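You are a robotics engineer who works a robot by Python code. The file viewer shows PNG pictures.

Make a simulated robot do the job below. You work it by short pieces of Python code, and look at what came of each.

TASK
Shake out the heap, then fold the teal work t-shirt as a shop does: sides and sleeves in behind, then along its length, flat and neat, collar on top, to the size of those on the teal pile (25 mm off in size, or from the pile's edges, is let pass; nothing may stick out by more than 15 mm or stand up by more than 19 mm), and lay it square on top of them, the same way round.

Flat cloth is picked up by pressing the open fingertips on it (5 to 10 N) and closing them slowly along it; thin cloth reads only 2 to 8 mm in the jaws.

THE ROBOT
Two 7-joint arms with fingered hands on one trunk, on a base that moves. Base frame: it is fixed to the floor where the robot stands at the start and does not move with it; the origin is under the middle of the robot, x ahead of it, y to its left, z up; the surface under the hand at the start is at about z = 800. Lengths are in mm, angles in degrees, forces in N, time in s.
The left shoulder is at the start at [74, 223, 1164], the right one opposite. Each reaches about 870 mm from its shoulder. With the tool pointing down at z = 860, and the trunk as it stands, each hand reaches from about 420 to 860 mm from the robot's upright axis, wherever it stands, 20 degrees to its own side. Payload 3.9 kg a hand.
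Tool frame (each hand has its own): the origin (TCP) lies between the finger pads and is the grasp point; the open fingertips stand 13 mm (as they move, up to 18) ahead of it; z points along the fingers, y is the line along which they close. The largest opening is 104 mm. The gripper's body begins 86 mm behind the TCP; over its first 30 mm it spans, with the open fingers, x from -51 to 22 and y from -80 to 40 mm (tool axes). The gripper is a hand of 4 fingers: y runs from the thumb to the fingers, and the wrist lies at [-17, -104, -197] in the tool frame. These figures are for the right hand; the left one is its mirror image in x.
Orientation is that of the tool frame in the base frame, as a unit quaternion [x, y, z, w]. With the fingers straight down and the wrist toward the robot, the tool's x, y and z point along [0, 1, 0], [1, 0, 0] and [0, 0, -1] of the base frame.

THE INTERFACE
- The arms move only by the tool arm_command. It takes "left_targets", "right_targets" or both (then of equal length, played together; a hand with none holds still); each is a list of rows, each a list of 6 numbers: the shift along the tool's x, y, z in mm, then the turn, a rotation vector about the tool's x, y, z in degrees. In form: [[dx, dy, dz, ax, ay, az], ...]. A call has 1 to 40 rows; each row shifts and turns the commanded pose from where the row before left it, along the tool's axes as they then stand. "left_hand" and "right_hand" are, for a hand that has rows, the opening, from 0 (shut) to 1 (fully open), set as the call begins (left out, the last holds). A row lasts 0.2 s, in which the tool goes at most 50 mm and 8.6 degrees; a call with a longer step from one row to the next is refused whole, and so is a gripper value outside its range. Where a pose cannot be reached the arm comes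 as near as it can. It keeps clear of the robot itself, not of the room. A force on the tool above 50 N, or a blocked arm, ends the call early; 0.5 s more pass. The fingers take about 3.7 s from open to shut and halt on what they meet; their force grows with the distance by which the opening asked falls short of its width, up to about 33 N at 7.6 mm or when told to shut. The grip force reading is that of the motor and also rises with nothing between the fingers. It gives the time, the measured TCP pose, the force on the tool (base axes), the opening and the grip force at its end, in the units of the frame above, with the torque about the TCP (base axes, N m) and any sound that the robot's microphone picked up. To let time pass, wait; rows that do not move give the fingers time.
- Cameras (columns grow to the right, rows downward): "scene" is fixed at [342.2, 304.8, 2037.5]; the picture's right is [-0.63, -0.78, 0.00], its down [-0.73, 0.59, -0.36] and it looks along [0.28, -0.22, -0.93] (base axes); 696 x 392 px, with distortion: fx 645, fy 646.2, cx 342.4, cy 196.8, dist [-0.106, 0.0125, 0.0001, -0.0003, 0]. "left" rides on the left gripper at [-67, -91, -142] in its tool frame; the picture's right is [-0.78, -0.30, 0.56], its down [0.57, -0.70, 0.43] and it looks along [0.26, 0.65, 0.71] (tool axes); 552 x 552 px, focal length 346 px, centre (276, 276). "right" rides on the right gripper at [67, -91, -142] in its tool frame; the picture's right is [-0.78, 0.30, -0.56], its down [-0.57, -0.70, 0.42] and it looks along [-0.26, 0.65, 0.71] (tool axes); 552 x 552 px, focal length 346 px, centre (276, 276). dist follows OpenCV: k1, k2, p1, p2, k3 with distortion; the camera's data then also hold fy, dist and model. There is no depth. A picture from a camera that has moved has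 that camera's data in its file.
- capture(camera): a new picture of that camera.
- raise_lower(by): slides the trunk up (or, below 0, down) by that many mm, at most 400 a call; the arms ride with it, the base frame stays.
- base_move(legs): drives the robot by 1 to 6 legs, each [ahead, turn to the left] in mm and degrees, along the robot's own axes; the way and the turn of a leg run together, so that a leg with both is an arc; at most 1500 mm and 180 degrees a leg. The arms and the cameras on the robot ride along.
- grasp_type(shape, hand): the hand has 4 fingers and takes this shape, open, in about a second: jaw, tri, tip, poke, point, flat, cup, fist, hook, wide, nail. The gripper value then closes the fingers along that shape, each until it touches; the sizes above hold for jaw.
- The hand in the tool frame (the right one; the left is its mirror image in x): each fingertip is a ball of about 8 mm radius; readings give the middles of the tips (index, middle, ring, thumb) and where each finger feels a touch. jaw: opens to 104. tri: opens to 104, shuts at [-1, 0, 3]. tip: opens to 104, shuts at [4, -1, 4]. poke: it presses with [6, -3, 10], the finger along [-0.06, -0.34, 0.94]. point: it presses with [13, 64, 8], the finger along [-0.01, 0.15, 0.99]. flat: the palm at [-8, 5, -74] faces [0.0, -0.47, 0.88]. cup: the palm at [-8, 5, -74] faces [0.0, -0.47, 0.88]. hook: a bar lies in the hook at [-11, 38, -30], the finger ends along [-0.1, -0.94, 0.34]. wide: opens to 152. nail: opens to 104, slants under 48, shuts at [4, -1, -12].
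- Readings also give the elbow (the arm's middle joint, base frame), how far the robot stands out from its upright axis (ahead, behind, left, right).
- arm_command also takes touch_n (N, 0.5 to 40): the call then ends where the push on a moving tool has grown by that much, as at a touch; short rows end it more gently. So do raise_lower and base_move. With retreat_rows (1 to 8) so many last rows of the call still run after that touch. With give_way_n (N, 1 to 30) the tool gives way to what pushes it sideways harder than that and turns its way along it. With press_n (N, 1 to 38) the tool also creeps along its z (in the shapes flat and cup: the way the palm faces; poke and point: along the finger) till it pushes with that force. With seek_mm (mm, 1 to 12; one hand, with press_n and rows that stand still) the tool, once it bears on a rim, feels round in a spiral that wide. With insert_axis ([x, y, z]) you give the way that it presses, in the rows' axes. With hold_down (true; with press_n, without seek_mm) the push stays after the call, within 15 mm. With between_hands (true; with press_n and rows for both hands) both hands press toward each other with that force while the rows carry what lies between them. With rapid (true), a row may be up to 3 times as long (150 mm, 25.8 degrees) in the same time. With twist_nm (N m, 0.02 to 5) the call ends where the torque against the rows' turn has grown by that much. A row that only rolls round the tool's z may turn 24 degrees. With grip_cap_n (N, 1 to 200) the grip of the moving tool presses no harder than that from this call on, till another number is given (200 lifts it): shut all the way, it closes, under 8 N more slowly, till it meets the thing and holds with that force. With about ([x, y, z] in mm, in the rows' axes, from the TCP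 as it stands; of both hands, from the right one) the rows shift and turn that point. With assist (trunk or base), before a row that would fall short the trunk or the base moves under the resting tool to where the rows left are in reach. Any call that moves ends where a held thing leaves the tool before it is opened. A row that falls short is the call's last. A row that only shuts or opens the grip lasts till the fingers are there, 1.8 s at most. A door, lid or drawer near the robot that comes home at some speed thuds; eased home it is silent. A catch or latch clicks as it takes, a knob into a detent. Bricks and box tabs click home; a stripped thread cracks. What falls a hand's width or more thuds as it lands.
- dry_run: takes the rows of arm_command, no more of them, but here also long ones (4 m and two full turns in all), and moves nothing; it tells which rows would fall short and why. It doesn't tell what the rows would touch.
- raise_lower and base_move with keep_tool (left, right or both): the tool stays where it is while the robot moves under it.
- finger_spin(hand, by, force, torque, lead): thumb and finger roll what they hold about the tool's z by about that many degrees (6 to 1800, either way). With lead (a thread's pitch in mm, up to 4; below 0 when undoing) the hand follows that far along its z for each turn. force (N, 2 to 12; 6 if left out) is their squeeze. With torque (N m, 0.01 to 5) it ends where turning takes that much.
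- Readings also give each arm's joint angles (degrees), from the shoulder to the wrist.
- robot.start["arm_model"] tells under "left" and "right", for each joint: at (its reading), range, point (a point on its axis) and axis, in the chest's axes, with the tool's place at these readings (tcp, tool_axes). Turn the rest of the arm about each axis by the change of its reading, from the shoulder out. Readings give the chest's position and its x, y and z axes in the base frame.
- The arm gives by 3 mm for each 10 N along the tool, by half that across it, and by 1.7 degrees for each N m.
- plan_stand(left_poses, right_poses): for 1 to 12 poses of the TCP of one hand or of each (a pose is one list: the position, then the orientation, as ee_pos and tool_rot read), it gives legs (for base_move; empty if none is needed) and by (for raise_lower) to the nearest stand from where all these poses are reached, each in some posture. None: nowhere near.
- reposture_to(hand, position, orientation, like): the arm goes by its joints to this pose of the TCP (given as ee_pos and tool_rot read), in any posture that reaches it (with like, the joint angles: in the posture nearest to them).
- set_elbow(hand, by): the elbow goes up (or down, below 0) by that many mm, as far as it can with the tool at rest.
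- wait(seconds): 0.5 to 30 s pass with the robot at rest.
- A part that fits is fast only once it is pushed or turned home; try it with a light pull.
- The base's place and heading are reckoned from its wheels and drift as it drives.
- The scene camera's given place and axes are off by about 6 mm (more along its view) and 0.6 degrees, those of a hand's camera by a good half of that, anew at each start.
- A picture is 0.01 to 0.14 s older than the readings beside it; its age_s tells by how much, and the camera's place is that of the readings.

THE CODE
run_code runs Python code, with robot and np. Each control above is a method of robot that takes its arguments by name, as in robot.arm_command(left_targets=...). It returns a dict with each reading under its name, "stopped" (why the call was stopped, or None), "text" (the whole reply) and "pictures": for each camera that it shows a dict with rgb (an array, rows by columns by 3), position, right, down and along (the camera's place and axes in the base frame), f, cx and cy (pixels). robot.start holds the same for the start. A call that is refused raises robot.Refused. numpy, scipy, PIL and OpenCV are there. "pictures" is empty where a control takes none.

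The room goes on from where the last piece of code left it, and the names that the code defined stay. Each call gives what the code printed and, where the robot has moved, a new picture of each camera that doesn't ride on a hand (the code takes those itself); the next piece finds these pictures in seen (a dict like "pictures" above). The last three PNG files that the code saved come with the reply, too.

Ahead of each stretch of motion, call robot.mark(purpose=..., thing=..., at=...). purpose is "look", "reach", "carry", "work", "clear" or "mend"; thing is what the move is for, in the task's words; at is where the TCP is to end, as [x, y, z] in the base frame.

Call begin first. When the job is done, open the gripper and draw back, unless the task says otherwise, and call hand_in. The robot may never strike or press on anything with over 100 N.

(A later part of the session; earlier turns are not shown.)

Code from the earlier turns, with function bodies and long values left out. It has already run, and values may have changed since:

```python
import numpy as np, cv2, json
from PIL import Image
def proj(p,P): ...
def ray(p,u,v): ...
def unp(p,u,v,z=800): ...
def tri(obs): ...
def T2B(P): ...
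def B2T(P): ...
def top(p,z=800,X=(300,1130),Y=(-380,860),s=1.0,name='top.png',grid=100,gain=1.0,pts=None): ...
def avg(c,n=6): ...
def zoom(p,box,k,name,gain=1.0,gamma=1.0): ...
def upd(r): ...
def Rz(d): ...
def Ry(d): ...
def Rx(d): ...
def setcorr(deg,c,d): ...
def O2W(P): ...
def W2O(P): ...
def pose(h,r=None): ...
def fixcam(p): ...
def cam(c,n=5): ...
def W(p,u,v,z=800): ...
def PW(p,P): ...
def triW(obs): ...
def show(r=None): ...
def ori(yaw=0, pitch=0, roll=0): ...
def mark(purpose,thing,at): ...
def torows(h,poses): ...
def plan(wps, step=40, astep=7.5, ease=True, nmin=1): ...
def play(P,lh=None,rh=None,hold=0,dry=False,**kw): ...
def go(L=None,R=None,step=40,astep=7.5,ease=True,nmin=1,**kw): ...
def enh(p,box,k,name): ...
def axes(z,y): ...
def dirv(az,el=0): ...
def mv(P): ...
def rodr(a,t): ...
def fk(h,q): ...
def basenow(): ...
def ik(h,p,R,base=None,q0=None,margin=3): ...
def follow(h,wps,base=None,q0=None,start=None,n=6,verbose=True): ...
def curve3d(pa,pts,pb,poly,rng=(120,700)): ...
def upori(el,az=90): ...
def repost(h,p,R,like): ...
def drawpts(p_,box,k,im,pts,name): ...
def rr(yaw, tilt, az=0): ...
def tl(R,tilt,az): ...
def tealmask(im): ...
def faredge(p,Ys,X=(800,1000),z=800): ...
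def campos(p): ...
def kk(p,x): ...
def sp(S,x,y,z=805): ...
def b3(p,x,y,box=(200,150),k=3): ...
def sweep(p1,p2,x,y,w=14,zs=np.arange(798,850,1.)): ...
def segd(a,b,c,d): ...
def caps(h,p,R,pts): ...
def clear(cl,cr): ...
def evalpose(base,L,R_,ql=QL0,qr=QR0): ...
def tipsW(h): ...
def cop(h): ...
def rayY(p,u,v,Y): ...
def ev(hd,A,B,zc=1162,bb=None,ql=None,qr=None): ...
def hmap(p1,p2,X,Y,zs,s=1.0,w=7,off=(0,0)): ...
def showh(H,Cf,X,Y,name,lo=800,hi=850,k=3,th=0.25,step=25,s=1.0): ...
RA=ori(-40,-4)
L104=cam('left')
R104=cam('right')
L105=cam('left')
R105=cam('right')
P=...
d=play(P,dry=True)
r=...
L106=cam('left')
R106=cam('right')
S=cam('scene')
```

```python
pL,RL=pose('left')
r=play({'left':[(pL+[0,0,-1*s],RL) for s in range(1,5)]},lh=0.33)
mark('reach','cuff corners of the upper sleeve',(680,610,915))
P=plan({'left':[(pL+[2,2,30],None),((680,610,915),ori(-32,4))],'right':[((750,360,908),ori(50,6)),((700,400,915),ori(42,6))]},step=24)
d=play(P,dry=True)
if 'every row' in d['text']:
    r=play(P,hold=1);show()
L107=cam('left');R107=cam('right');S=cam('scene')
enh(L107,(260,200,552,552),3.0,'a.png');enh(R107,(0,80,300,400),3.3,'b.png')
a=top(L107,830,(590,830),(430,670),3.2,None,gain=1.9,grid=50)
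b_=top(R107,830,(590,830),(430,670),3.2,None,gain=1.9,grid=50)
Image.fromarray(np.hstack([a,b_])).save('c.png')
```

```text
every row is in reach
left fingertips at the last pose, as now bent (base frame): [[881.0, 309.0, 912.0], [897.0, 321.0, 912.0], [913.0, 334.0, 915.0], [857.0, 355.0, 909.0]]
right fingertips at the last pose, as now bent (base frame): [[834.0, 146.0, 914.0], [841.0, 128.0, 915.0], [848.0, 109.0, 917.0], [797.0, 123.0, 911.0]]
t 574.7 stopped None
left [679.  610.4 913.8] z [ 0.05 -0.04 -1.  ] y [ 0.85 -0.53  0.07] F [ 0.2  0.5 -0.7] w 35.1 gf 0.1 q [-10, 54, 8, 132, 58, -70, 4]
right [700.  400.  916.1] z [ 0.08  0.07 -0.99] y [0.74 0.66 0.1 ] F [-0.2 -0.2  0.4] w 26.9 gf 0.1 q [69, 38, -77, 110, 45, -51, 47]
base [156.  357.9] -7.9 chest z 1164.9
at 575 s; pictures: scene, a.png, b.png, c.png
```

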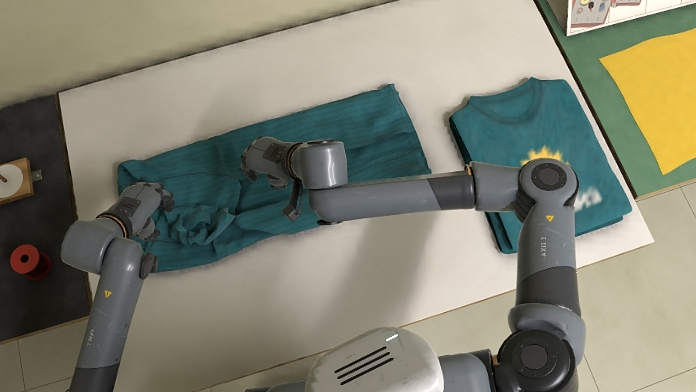

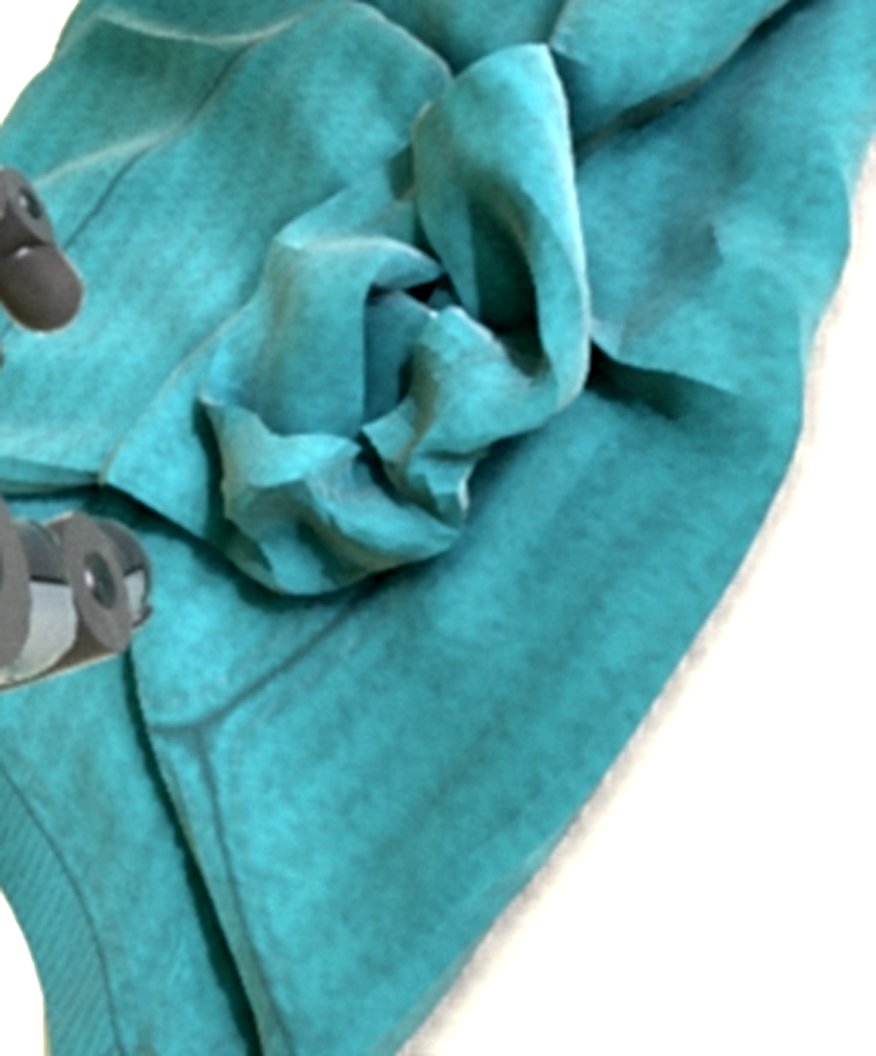

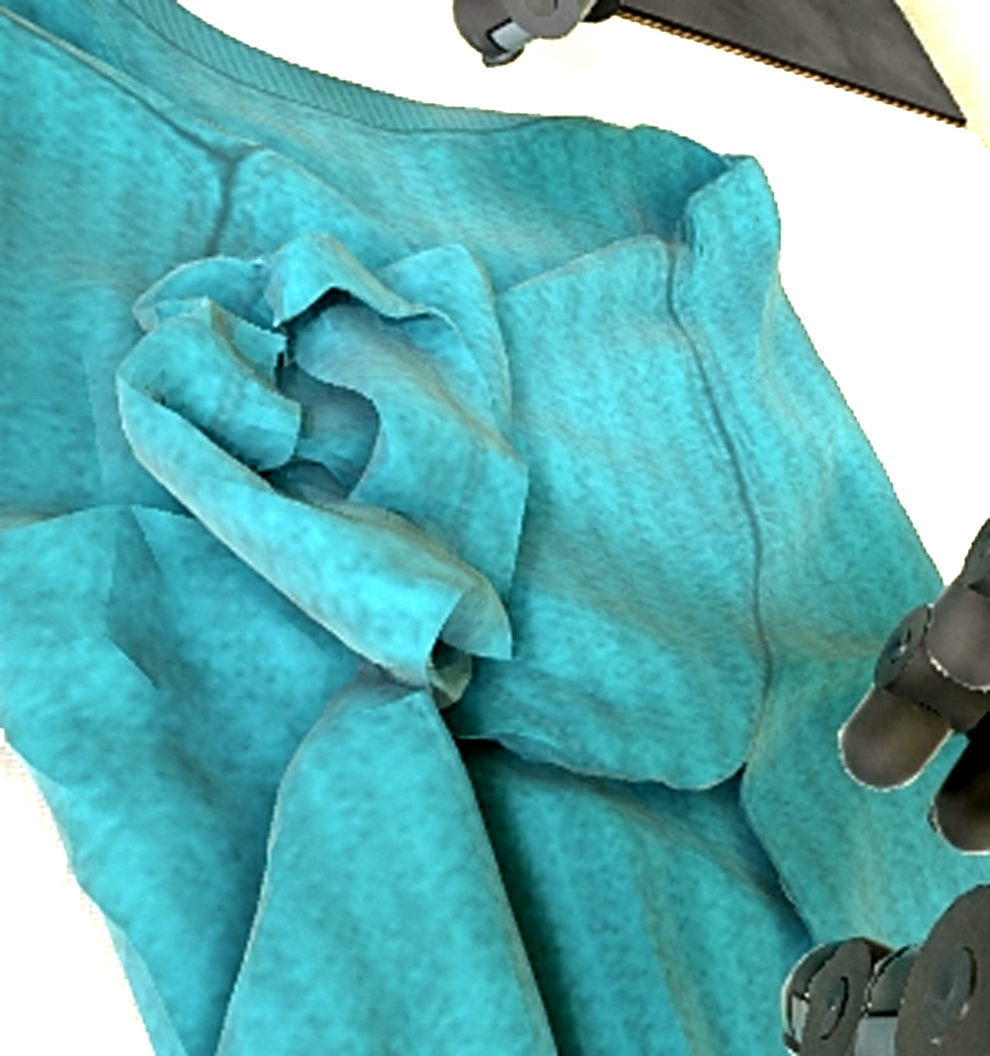

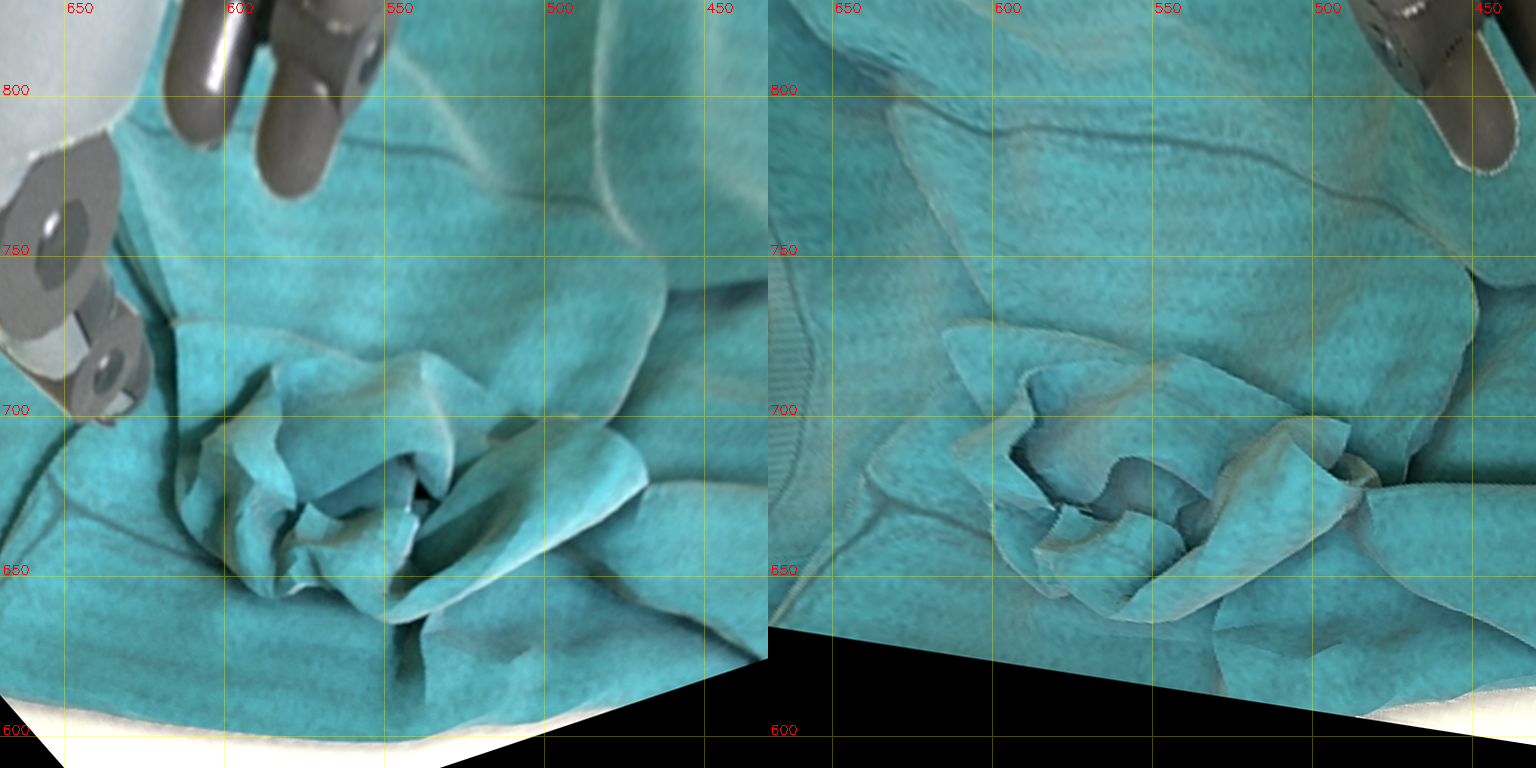

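```python
La=cam('left',12);Ra=cam('right',12)
enh(La,(315,250,465,410),7,'a.png');enh(Ra,(25,140,175,300),7,'b.png')
X_,Y_=(610,770),(460,640)
H,Cf=hmap(La,Ra,X_,Y_,np.arange(800,865,0.7),w=3,s=1.5);showh(H,Cf,X_,Y_,'c.png',k=4,step=10,s=1.5,hi=860,th=0.3)
```

```text
at 575 s; pictures: a.png, b.png, c.png
```

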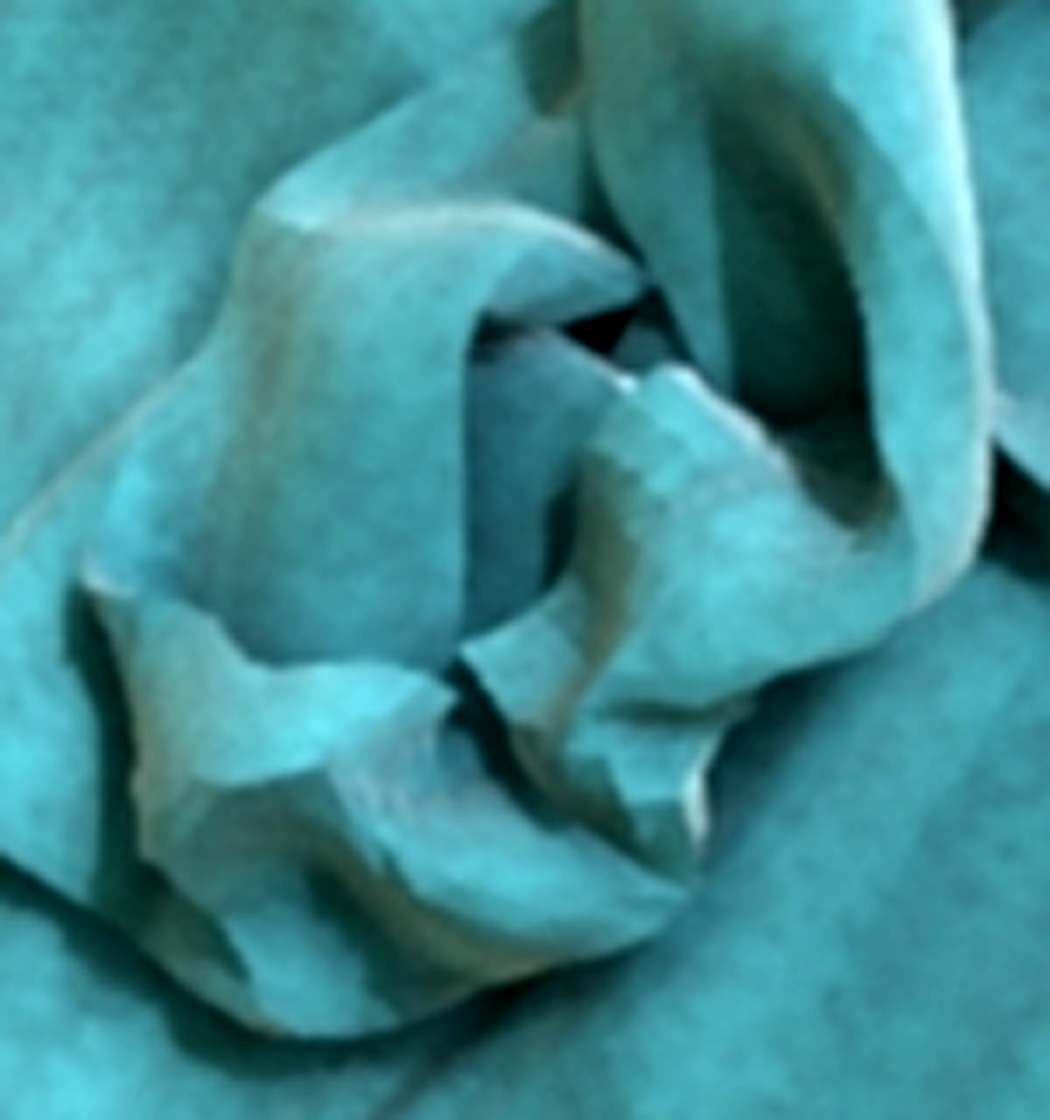

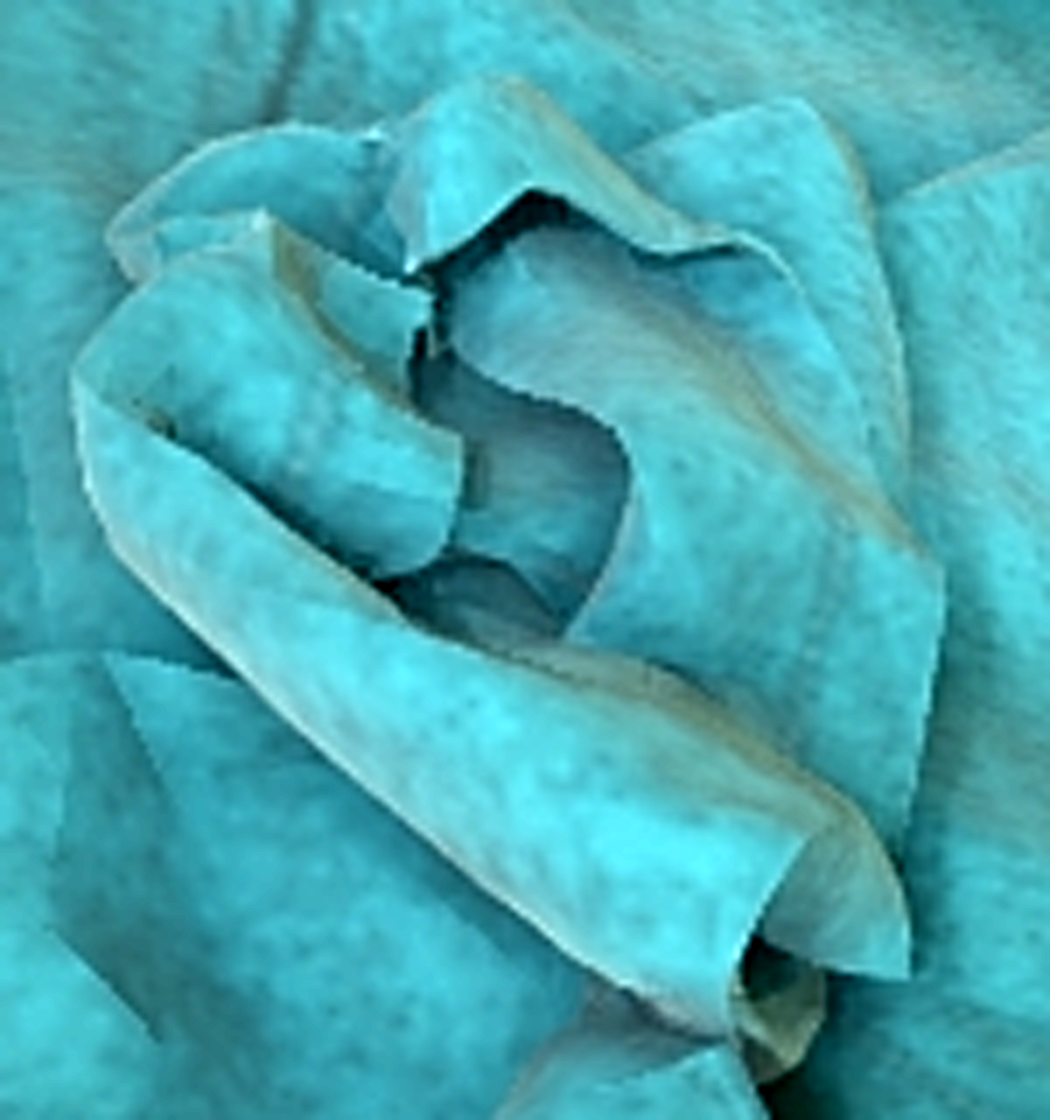

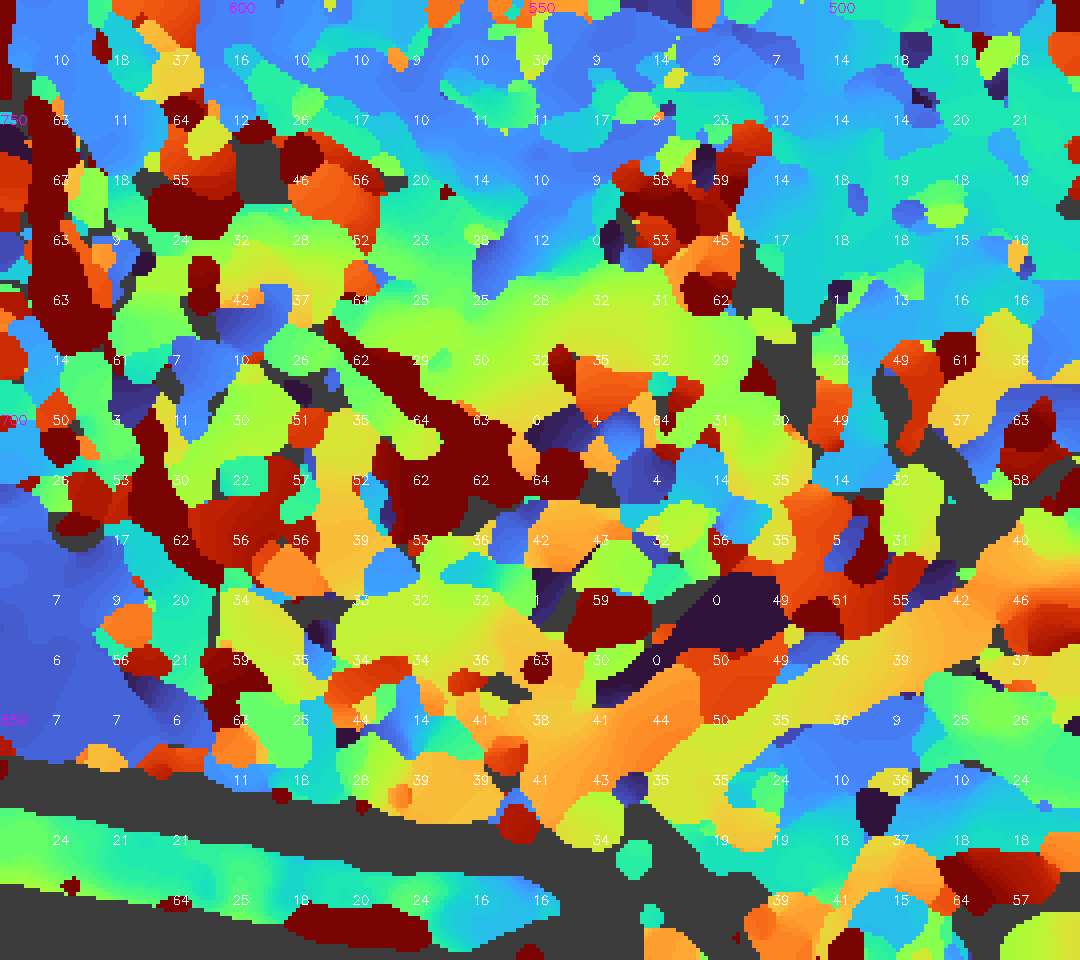

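```python
def Lz(x,y): return (315+x/7,250+y/7)
def Rzm(x,y): return (25+x/7,140+y/7)
for nm,a,b_ in [('top corner',(80,570),(735,232)),('edge1',(215,618),(660,252)),('edge2',(265,668),(540,190)),('edge3',(455,690),(410,268)),('peak',(325,768),(500,80)),('lower mid',(255,205),(945,570)),('under fold tip',(-170,720),(795,100)),('tip4',(460,650),(432,292))]:
    P_,res=triW([(La,*Lz(*a)),(Ra,*Rzm(*b_))]);print(nm,P_,np.round(res,1).tolist())
```

```text
top corner [707.9 585.  837.5] [[2.3, 1.2], [2.2, -0.8]]
edge1 [696.8 582.6 833.6] [[-1.3, -0.7], [-1.3, 0.4]]
edge2 [684.1 585.4 839.3] [[0.3, 0.2], [0.3, -0.1]]
edge3 [669.9 578.2 832.6] [[-0.5, -0.2], [-0.5, 0.1]]
peak [675.2 591.7 846.1] [[-6.5, -3.6], [-6.4, 1.4]]
lower mid [718.3 538.8 832.5] [[-0.3, -0.1], [-0.3, 0.1]]
under fold tip [726.1 612.1 835.2] [[4.2, 2.1], [3.7, -1.6]]
tip4 [671.2 574.6 833.1] [[-0.5, -0.2], [-0.5, 0.1]]
at 575 s; pictures: none, as the robot has not moved
```

```python
mark('mend','cuff of the upper sleeve',(835,575,828))
RA=ori(-62,0)
r=go(L=[((698,592,875),ori(-55,1)),((702,586,852),RA),((702,586,835.5),RA)],step=18,lh=0.26,hold=1)
L108=cam('left')
r=play({'left':[(np.array([702,586,835.5]),RA)]*5},lh=0,hold=3);print(r['left_fingertips'])
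r=go(L=[((712,586,850),None),((750,583,858),ori(-52,-3))],step=14,hold=1);show();print(r['left_fingertips'])
L109=cam('left');R109=cam('right')
enh(L108,(200,230,450,480),3.2,'a.png');enh(R109,(0,60,320,400),3.2,'b.png');enh(L109,(200,180,552,552),2.6,'c.png')
```

```text
[[-7.0, 2.7, 3.5], [10.8, 2.5, 4.6], [28.9, 0.3, 0.7], [1.8, -1.0, 1.9]]
t 580.5 stopped None
left [750.7 583.2 858. ] z [-0.03  0.04 -1.  ] y [ 0.61 -0.79 -0.05] F [-0.1  0.4 -0.9] w 0.0 gf 2.7 q [14, 54, -11, 107, 69, -72, -20]
right [700.3 400.  915.9] z [ 0.08  0.07 -0.99] y [0.74 0.67 0.1 ] F [ 0.1 -0.5  0.5] w 26.9 gf 0.1 q [69, 38, -77, 110, 45, -51, 47]
base [156.  357.9] -7.9 chest z 1164.9
[[-6.9, 4.8, 4.8], [11.0, 4.0, 4.1], [30.4, 4.3, -0.1], [0.9, -5.6, 1.7]]
at 580 s; pictures: scene, a.png, b.png, c.png
```

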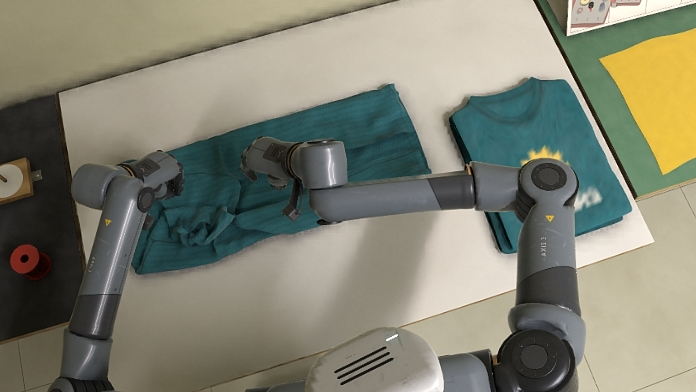

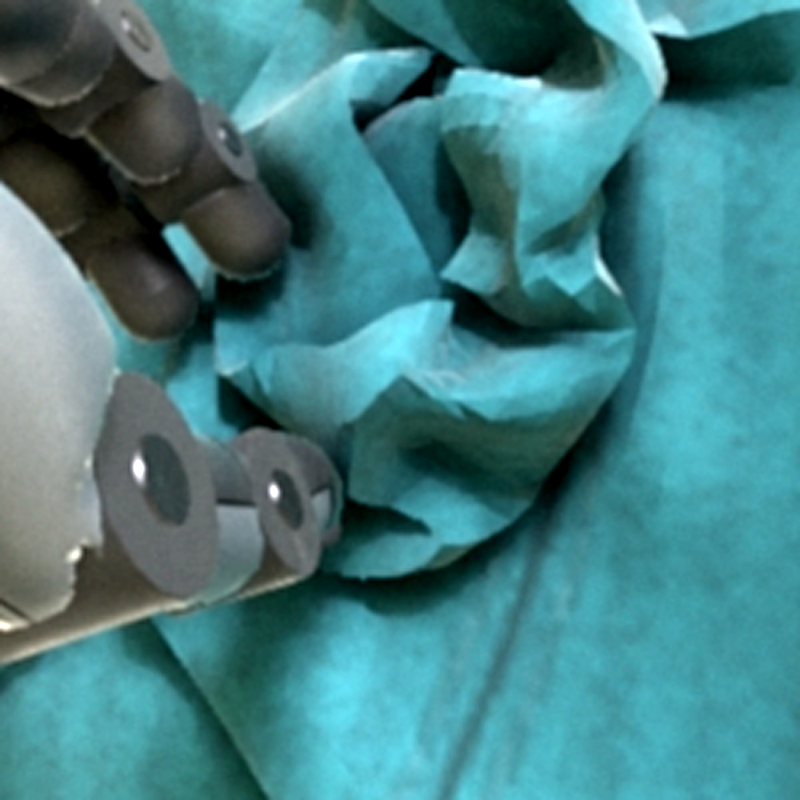

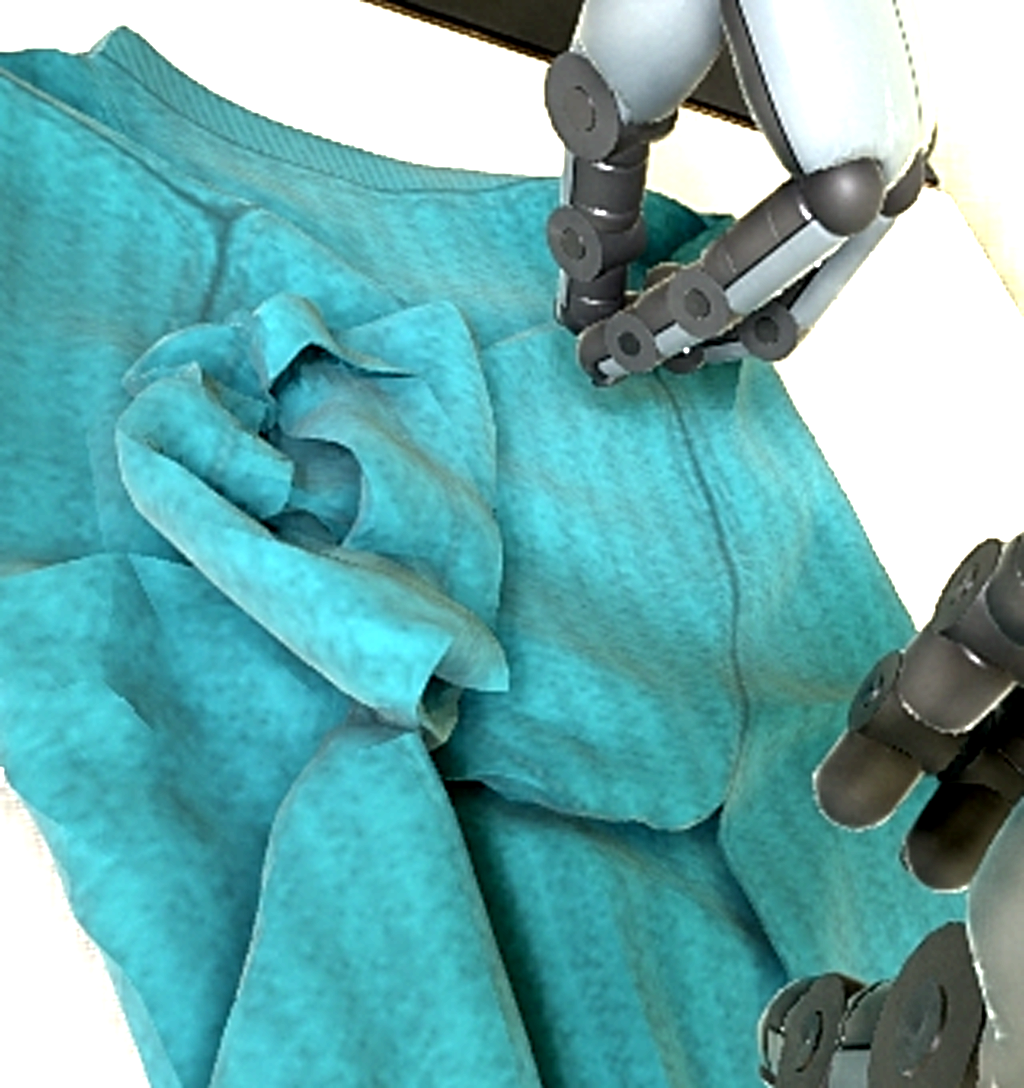

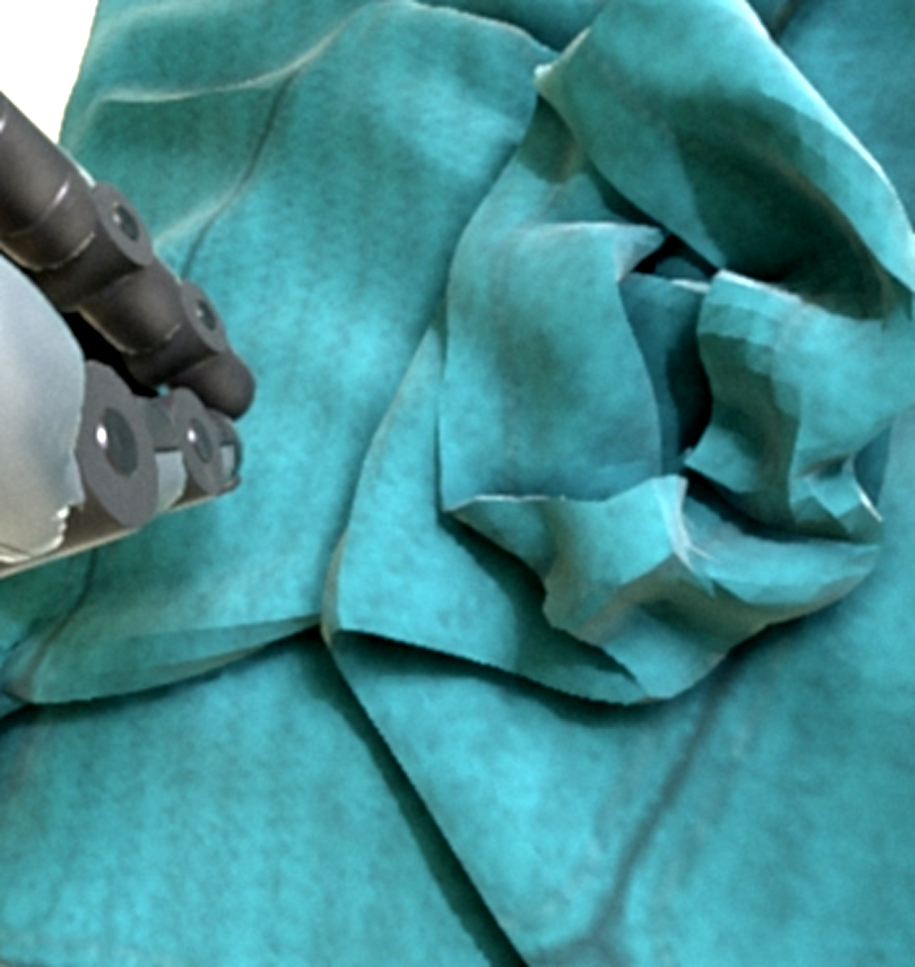

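```python
RA=ori(-62,0)
r=go(L=[((715,586,858),RA),((697,585,848),RA),((697,585,827),RA)],step=14,lh=0.28,hold=2)
L110=cam('left')
r=play({'left':[(np.array([697,585,827.]),RA)]*5},lh=0,hold=3);print(r['left_fingertips']);show()
L111=cam('left');R111=cam('right')
enh(L110,(200,230,450,480),3.2,'a.png');enh(L111,(200,230,450,480),3.2,'b.png');enh(R111,(0,60,250,330),3.6,'c.png')
```

```text
[[-7.0, 4.6, 5.2], [11.3, 4.7, 4.8], [29.3, 0.7, 1.2], [2.6, -4.3, 3.2]]
t 584.2 stopped None
left [696.5 585.2 827.6] z [-0. -0. -1.] y [ 0.47 -0.88  0.  ] F [ 0.3  0.4 -0.4] w 0.0 gf 33.5 q [3, 54, -6, 113, 75, -69, -32]
right [700.2 399.9 916. ] z [ 0.08  0.07 -0.99] y [0.74 0.67 0.1 ] F [-0.2 -0.3  0.4] w 26.9 gf 0.0 q [69, 38, -77, 110, 45, -51, 47]
base [156.  357.9] -7.9 chest z 1164.9
at 587 s; pictures: scene, a.png, b.png, c.png
```

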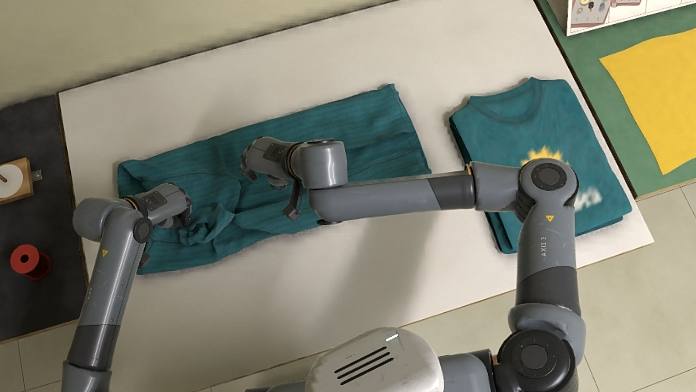

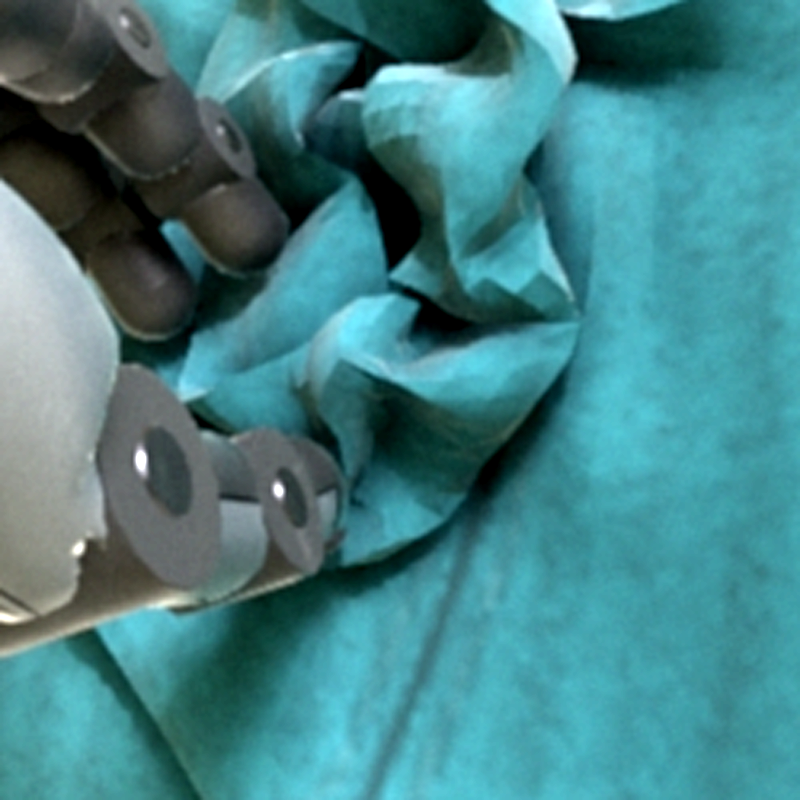

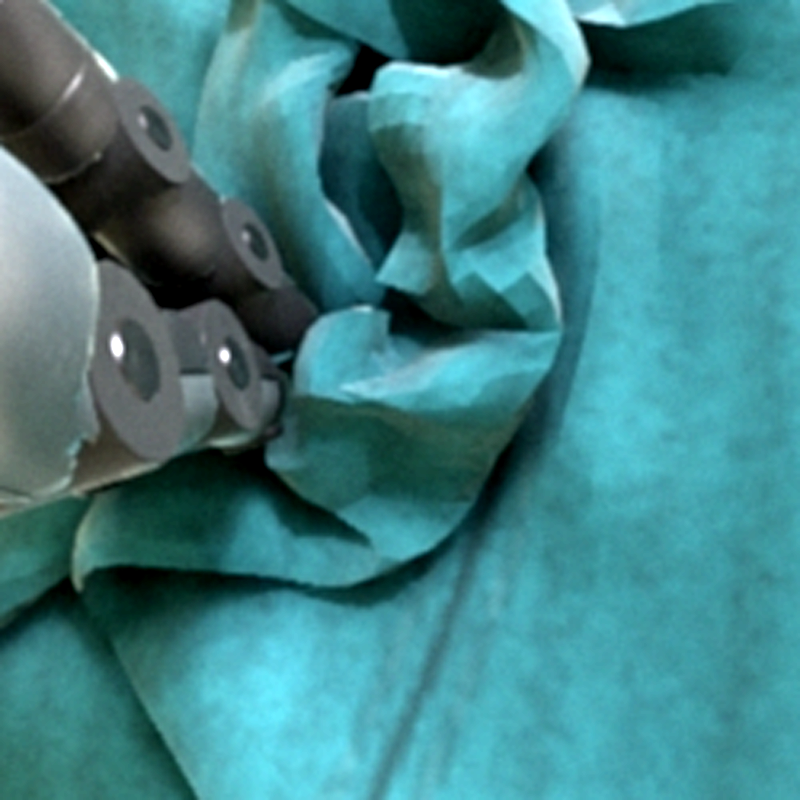

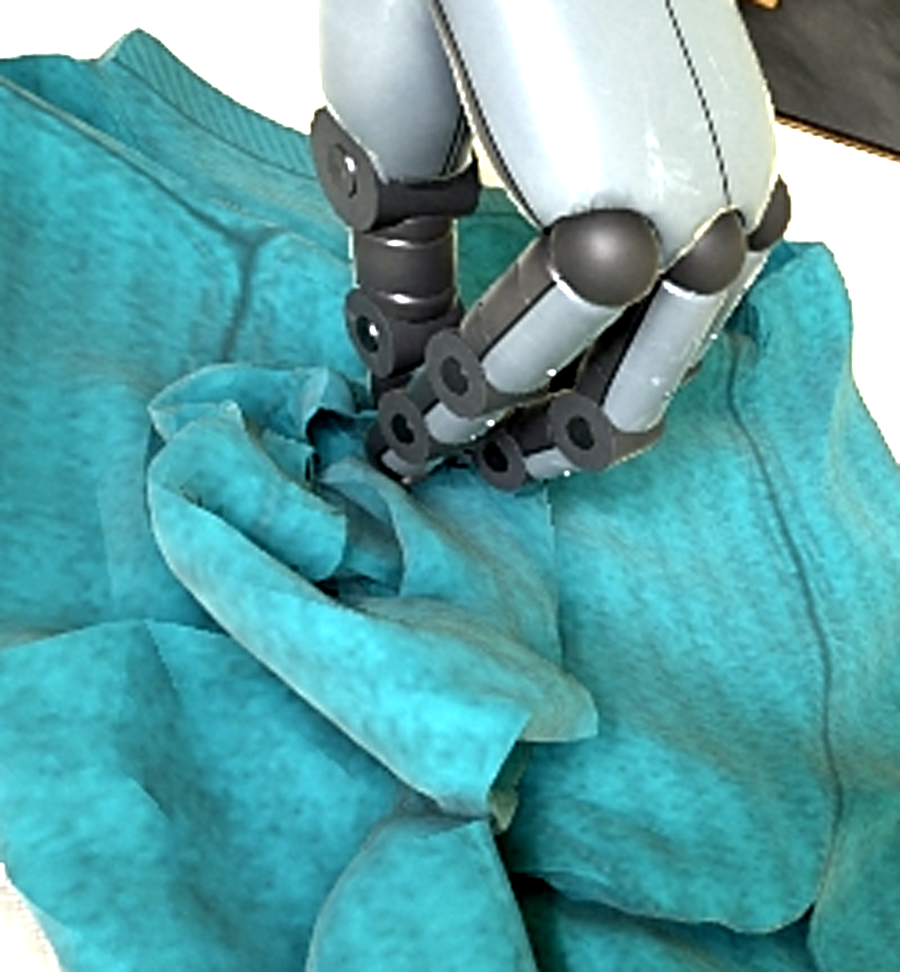

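```python
r=go(L=[((705,585,843),None),((775,580,850),ori(-50,-3))],step=14,hold=1);show();print(r['left_fingertips'])
L112=cam('left');R112=cam('right')
enh(R112,(0,60,320,400),3.2,'b.png');enh(L112,(200,150,552,552),2.6,'c.png')
```

```text
t 591.0 stopped None
left [775.4 580.4 850.3] z [-0.03  0.04 -1.  ] y [ 0.64 -0.76 -0.05] F [ 0.1  0.3 -0.5] w 0.0 gf 33.6 q [18, 52, -14, 102, 67, -71, -19]
right [700.1 400.  916.1] z [ 0.08  0.07 -0.99] y [0.74 0.66 0.1 ] F [-0.1 -0.2  0.6] w 26.9 gf 0.0 q [69, 38, -77, 110, 45, -51, 47]
base [156.  357.9] -7.9 chest z 1164.9
[[-7.3, 3.2, 4.0], [11.3, 4.7, 4.8], [29.3, 0.7, 1.2], [1.9, -2.4, 3.2]]
at 591 s; pictures: scene, b.png, c.png
```

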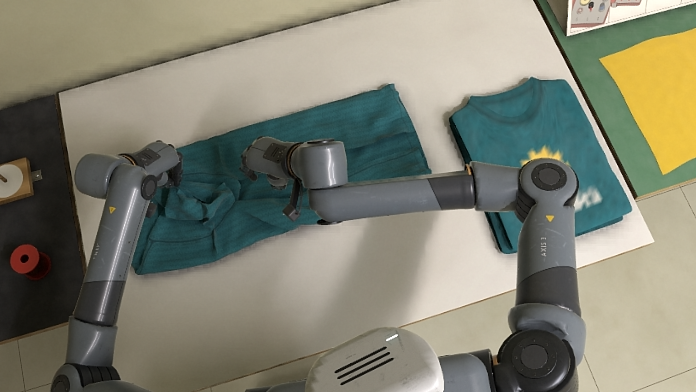

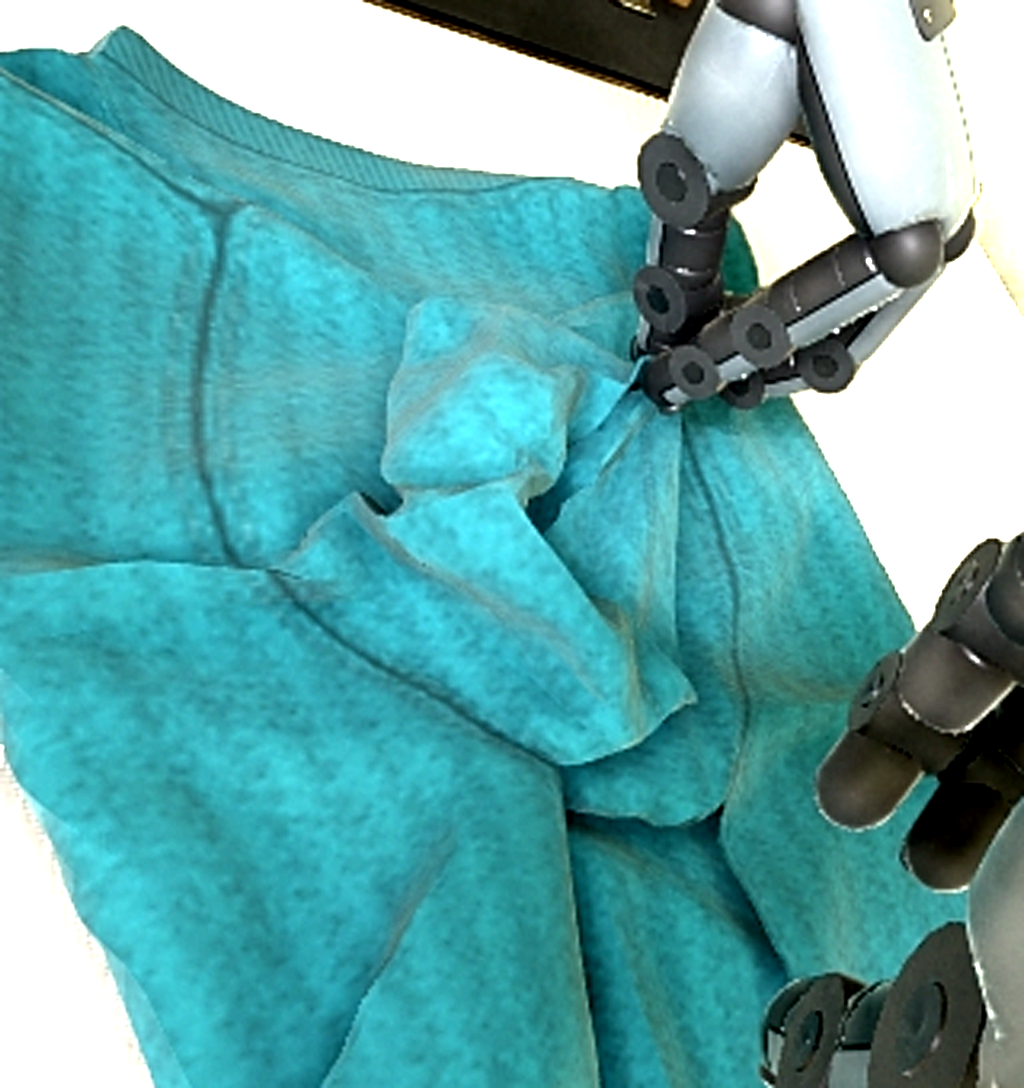

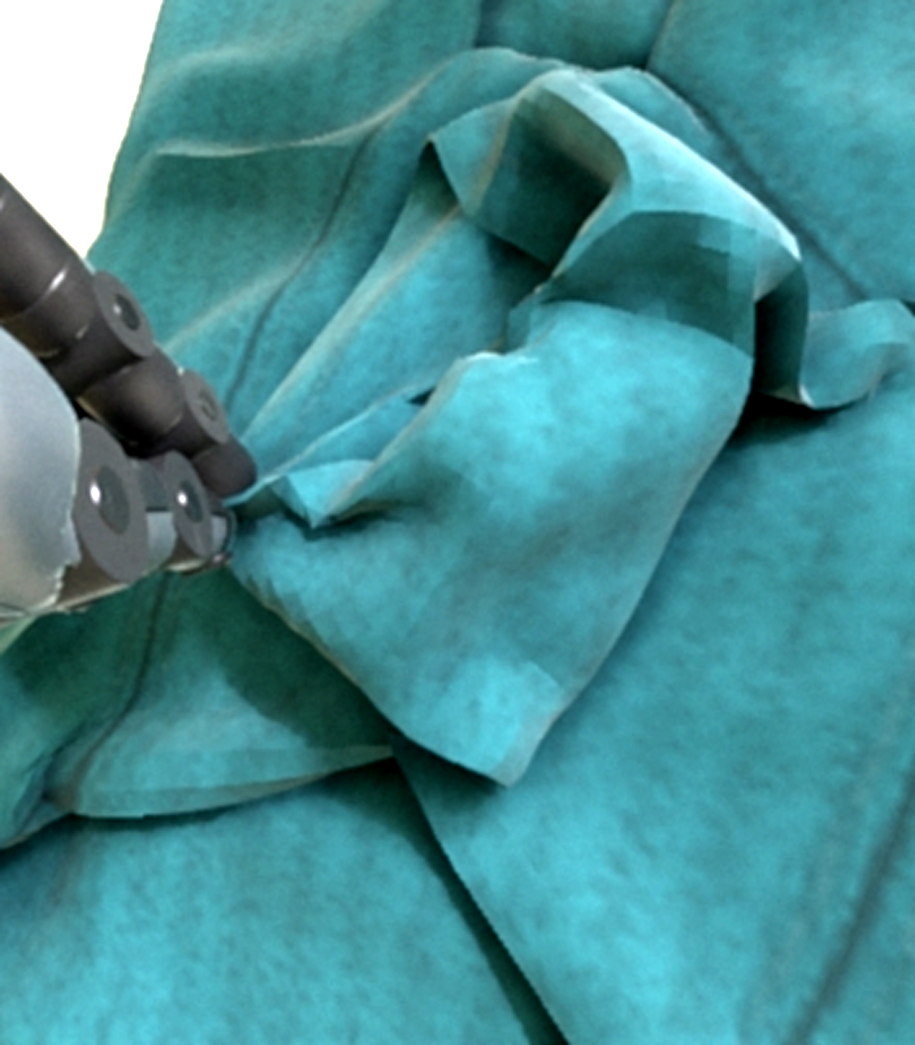

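```python
r=go(L=[((812,576,846),ori(-42,-6)),((834,571,834),ori(-36,-10))],step=12,hold=1);show();print(r['left_fingertips'])
L113=cam('left');R113=cam('right')
enh(R113,(0,60,320,400),3.2,'b.png');enh(L113,(200,150,552,552),2.6,'c.png')
top(R113,820,(580,900),(400,730),2.8,'a.png',gain=1.8,grid=50)
```

```text
t 593.1 stopped None
left [834.4 570.3 834. ] z [-0.14  0.1  -0.99] y [ 0.8  -0.58 -0.17] F [-0.3  0.3 -0.8] w 0.0 gf 32.5 q [32, 45, -23, 85, 56, -72, -6]
right [700.1 400.1 916.1] z [ 0.08  0.07 -0.99] y [0.74 0.67 0.1 ] F [ 0.1 -0.2  0.5] w 26.9 gf 0.1 q [69, 38, -77, 110, 45, -51, 47]
base [156.  357.9] -7.9 chest z 1164.9
[[-7.7, 2.4, 4.1], [11.3, 6.3, 4.4], [29.3, 0.7, 1.2], [3.4, -2.8, 2.8]]
at 596 s; pictures: scene, b.png, c.png, a.png
```

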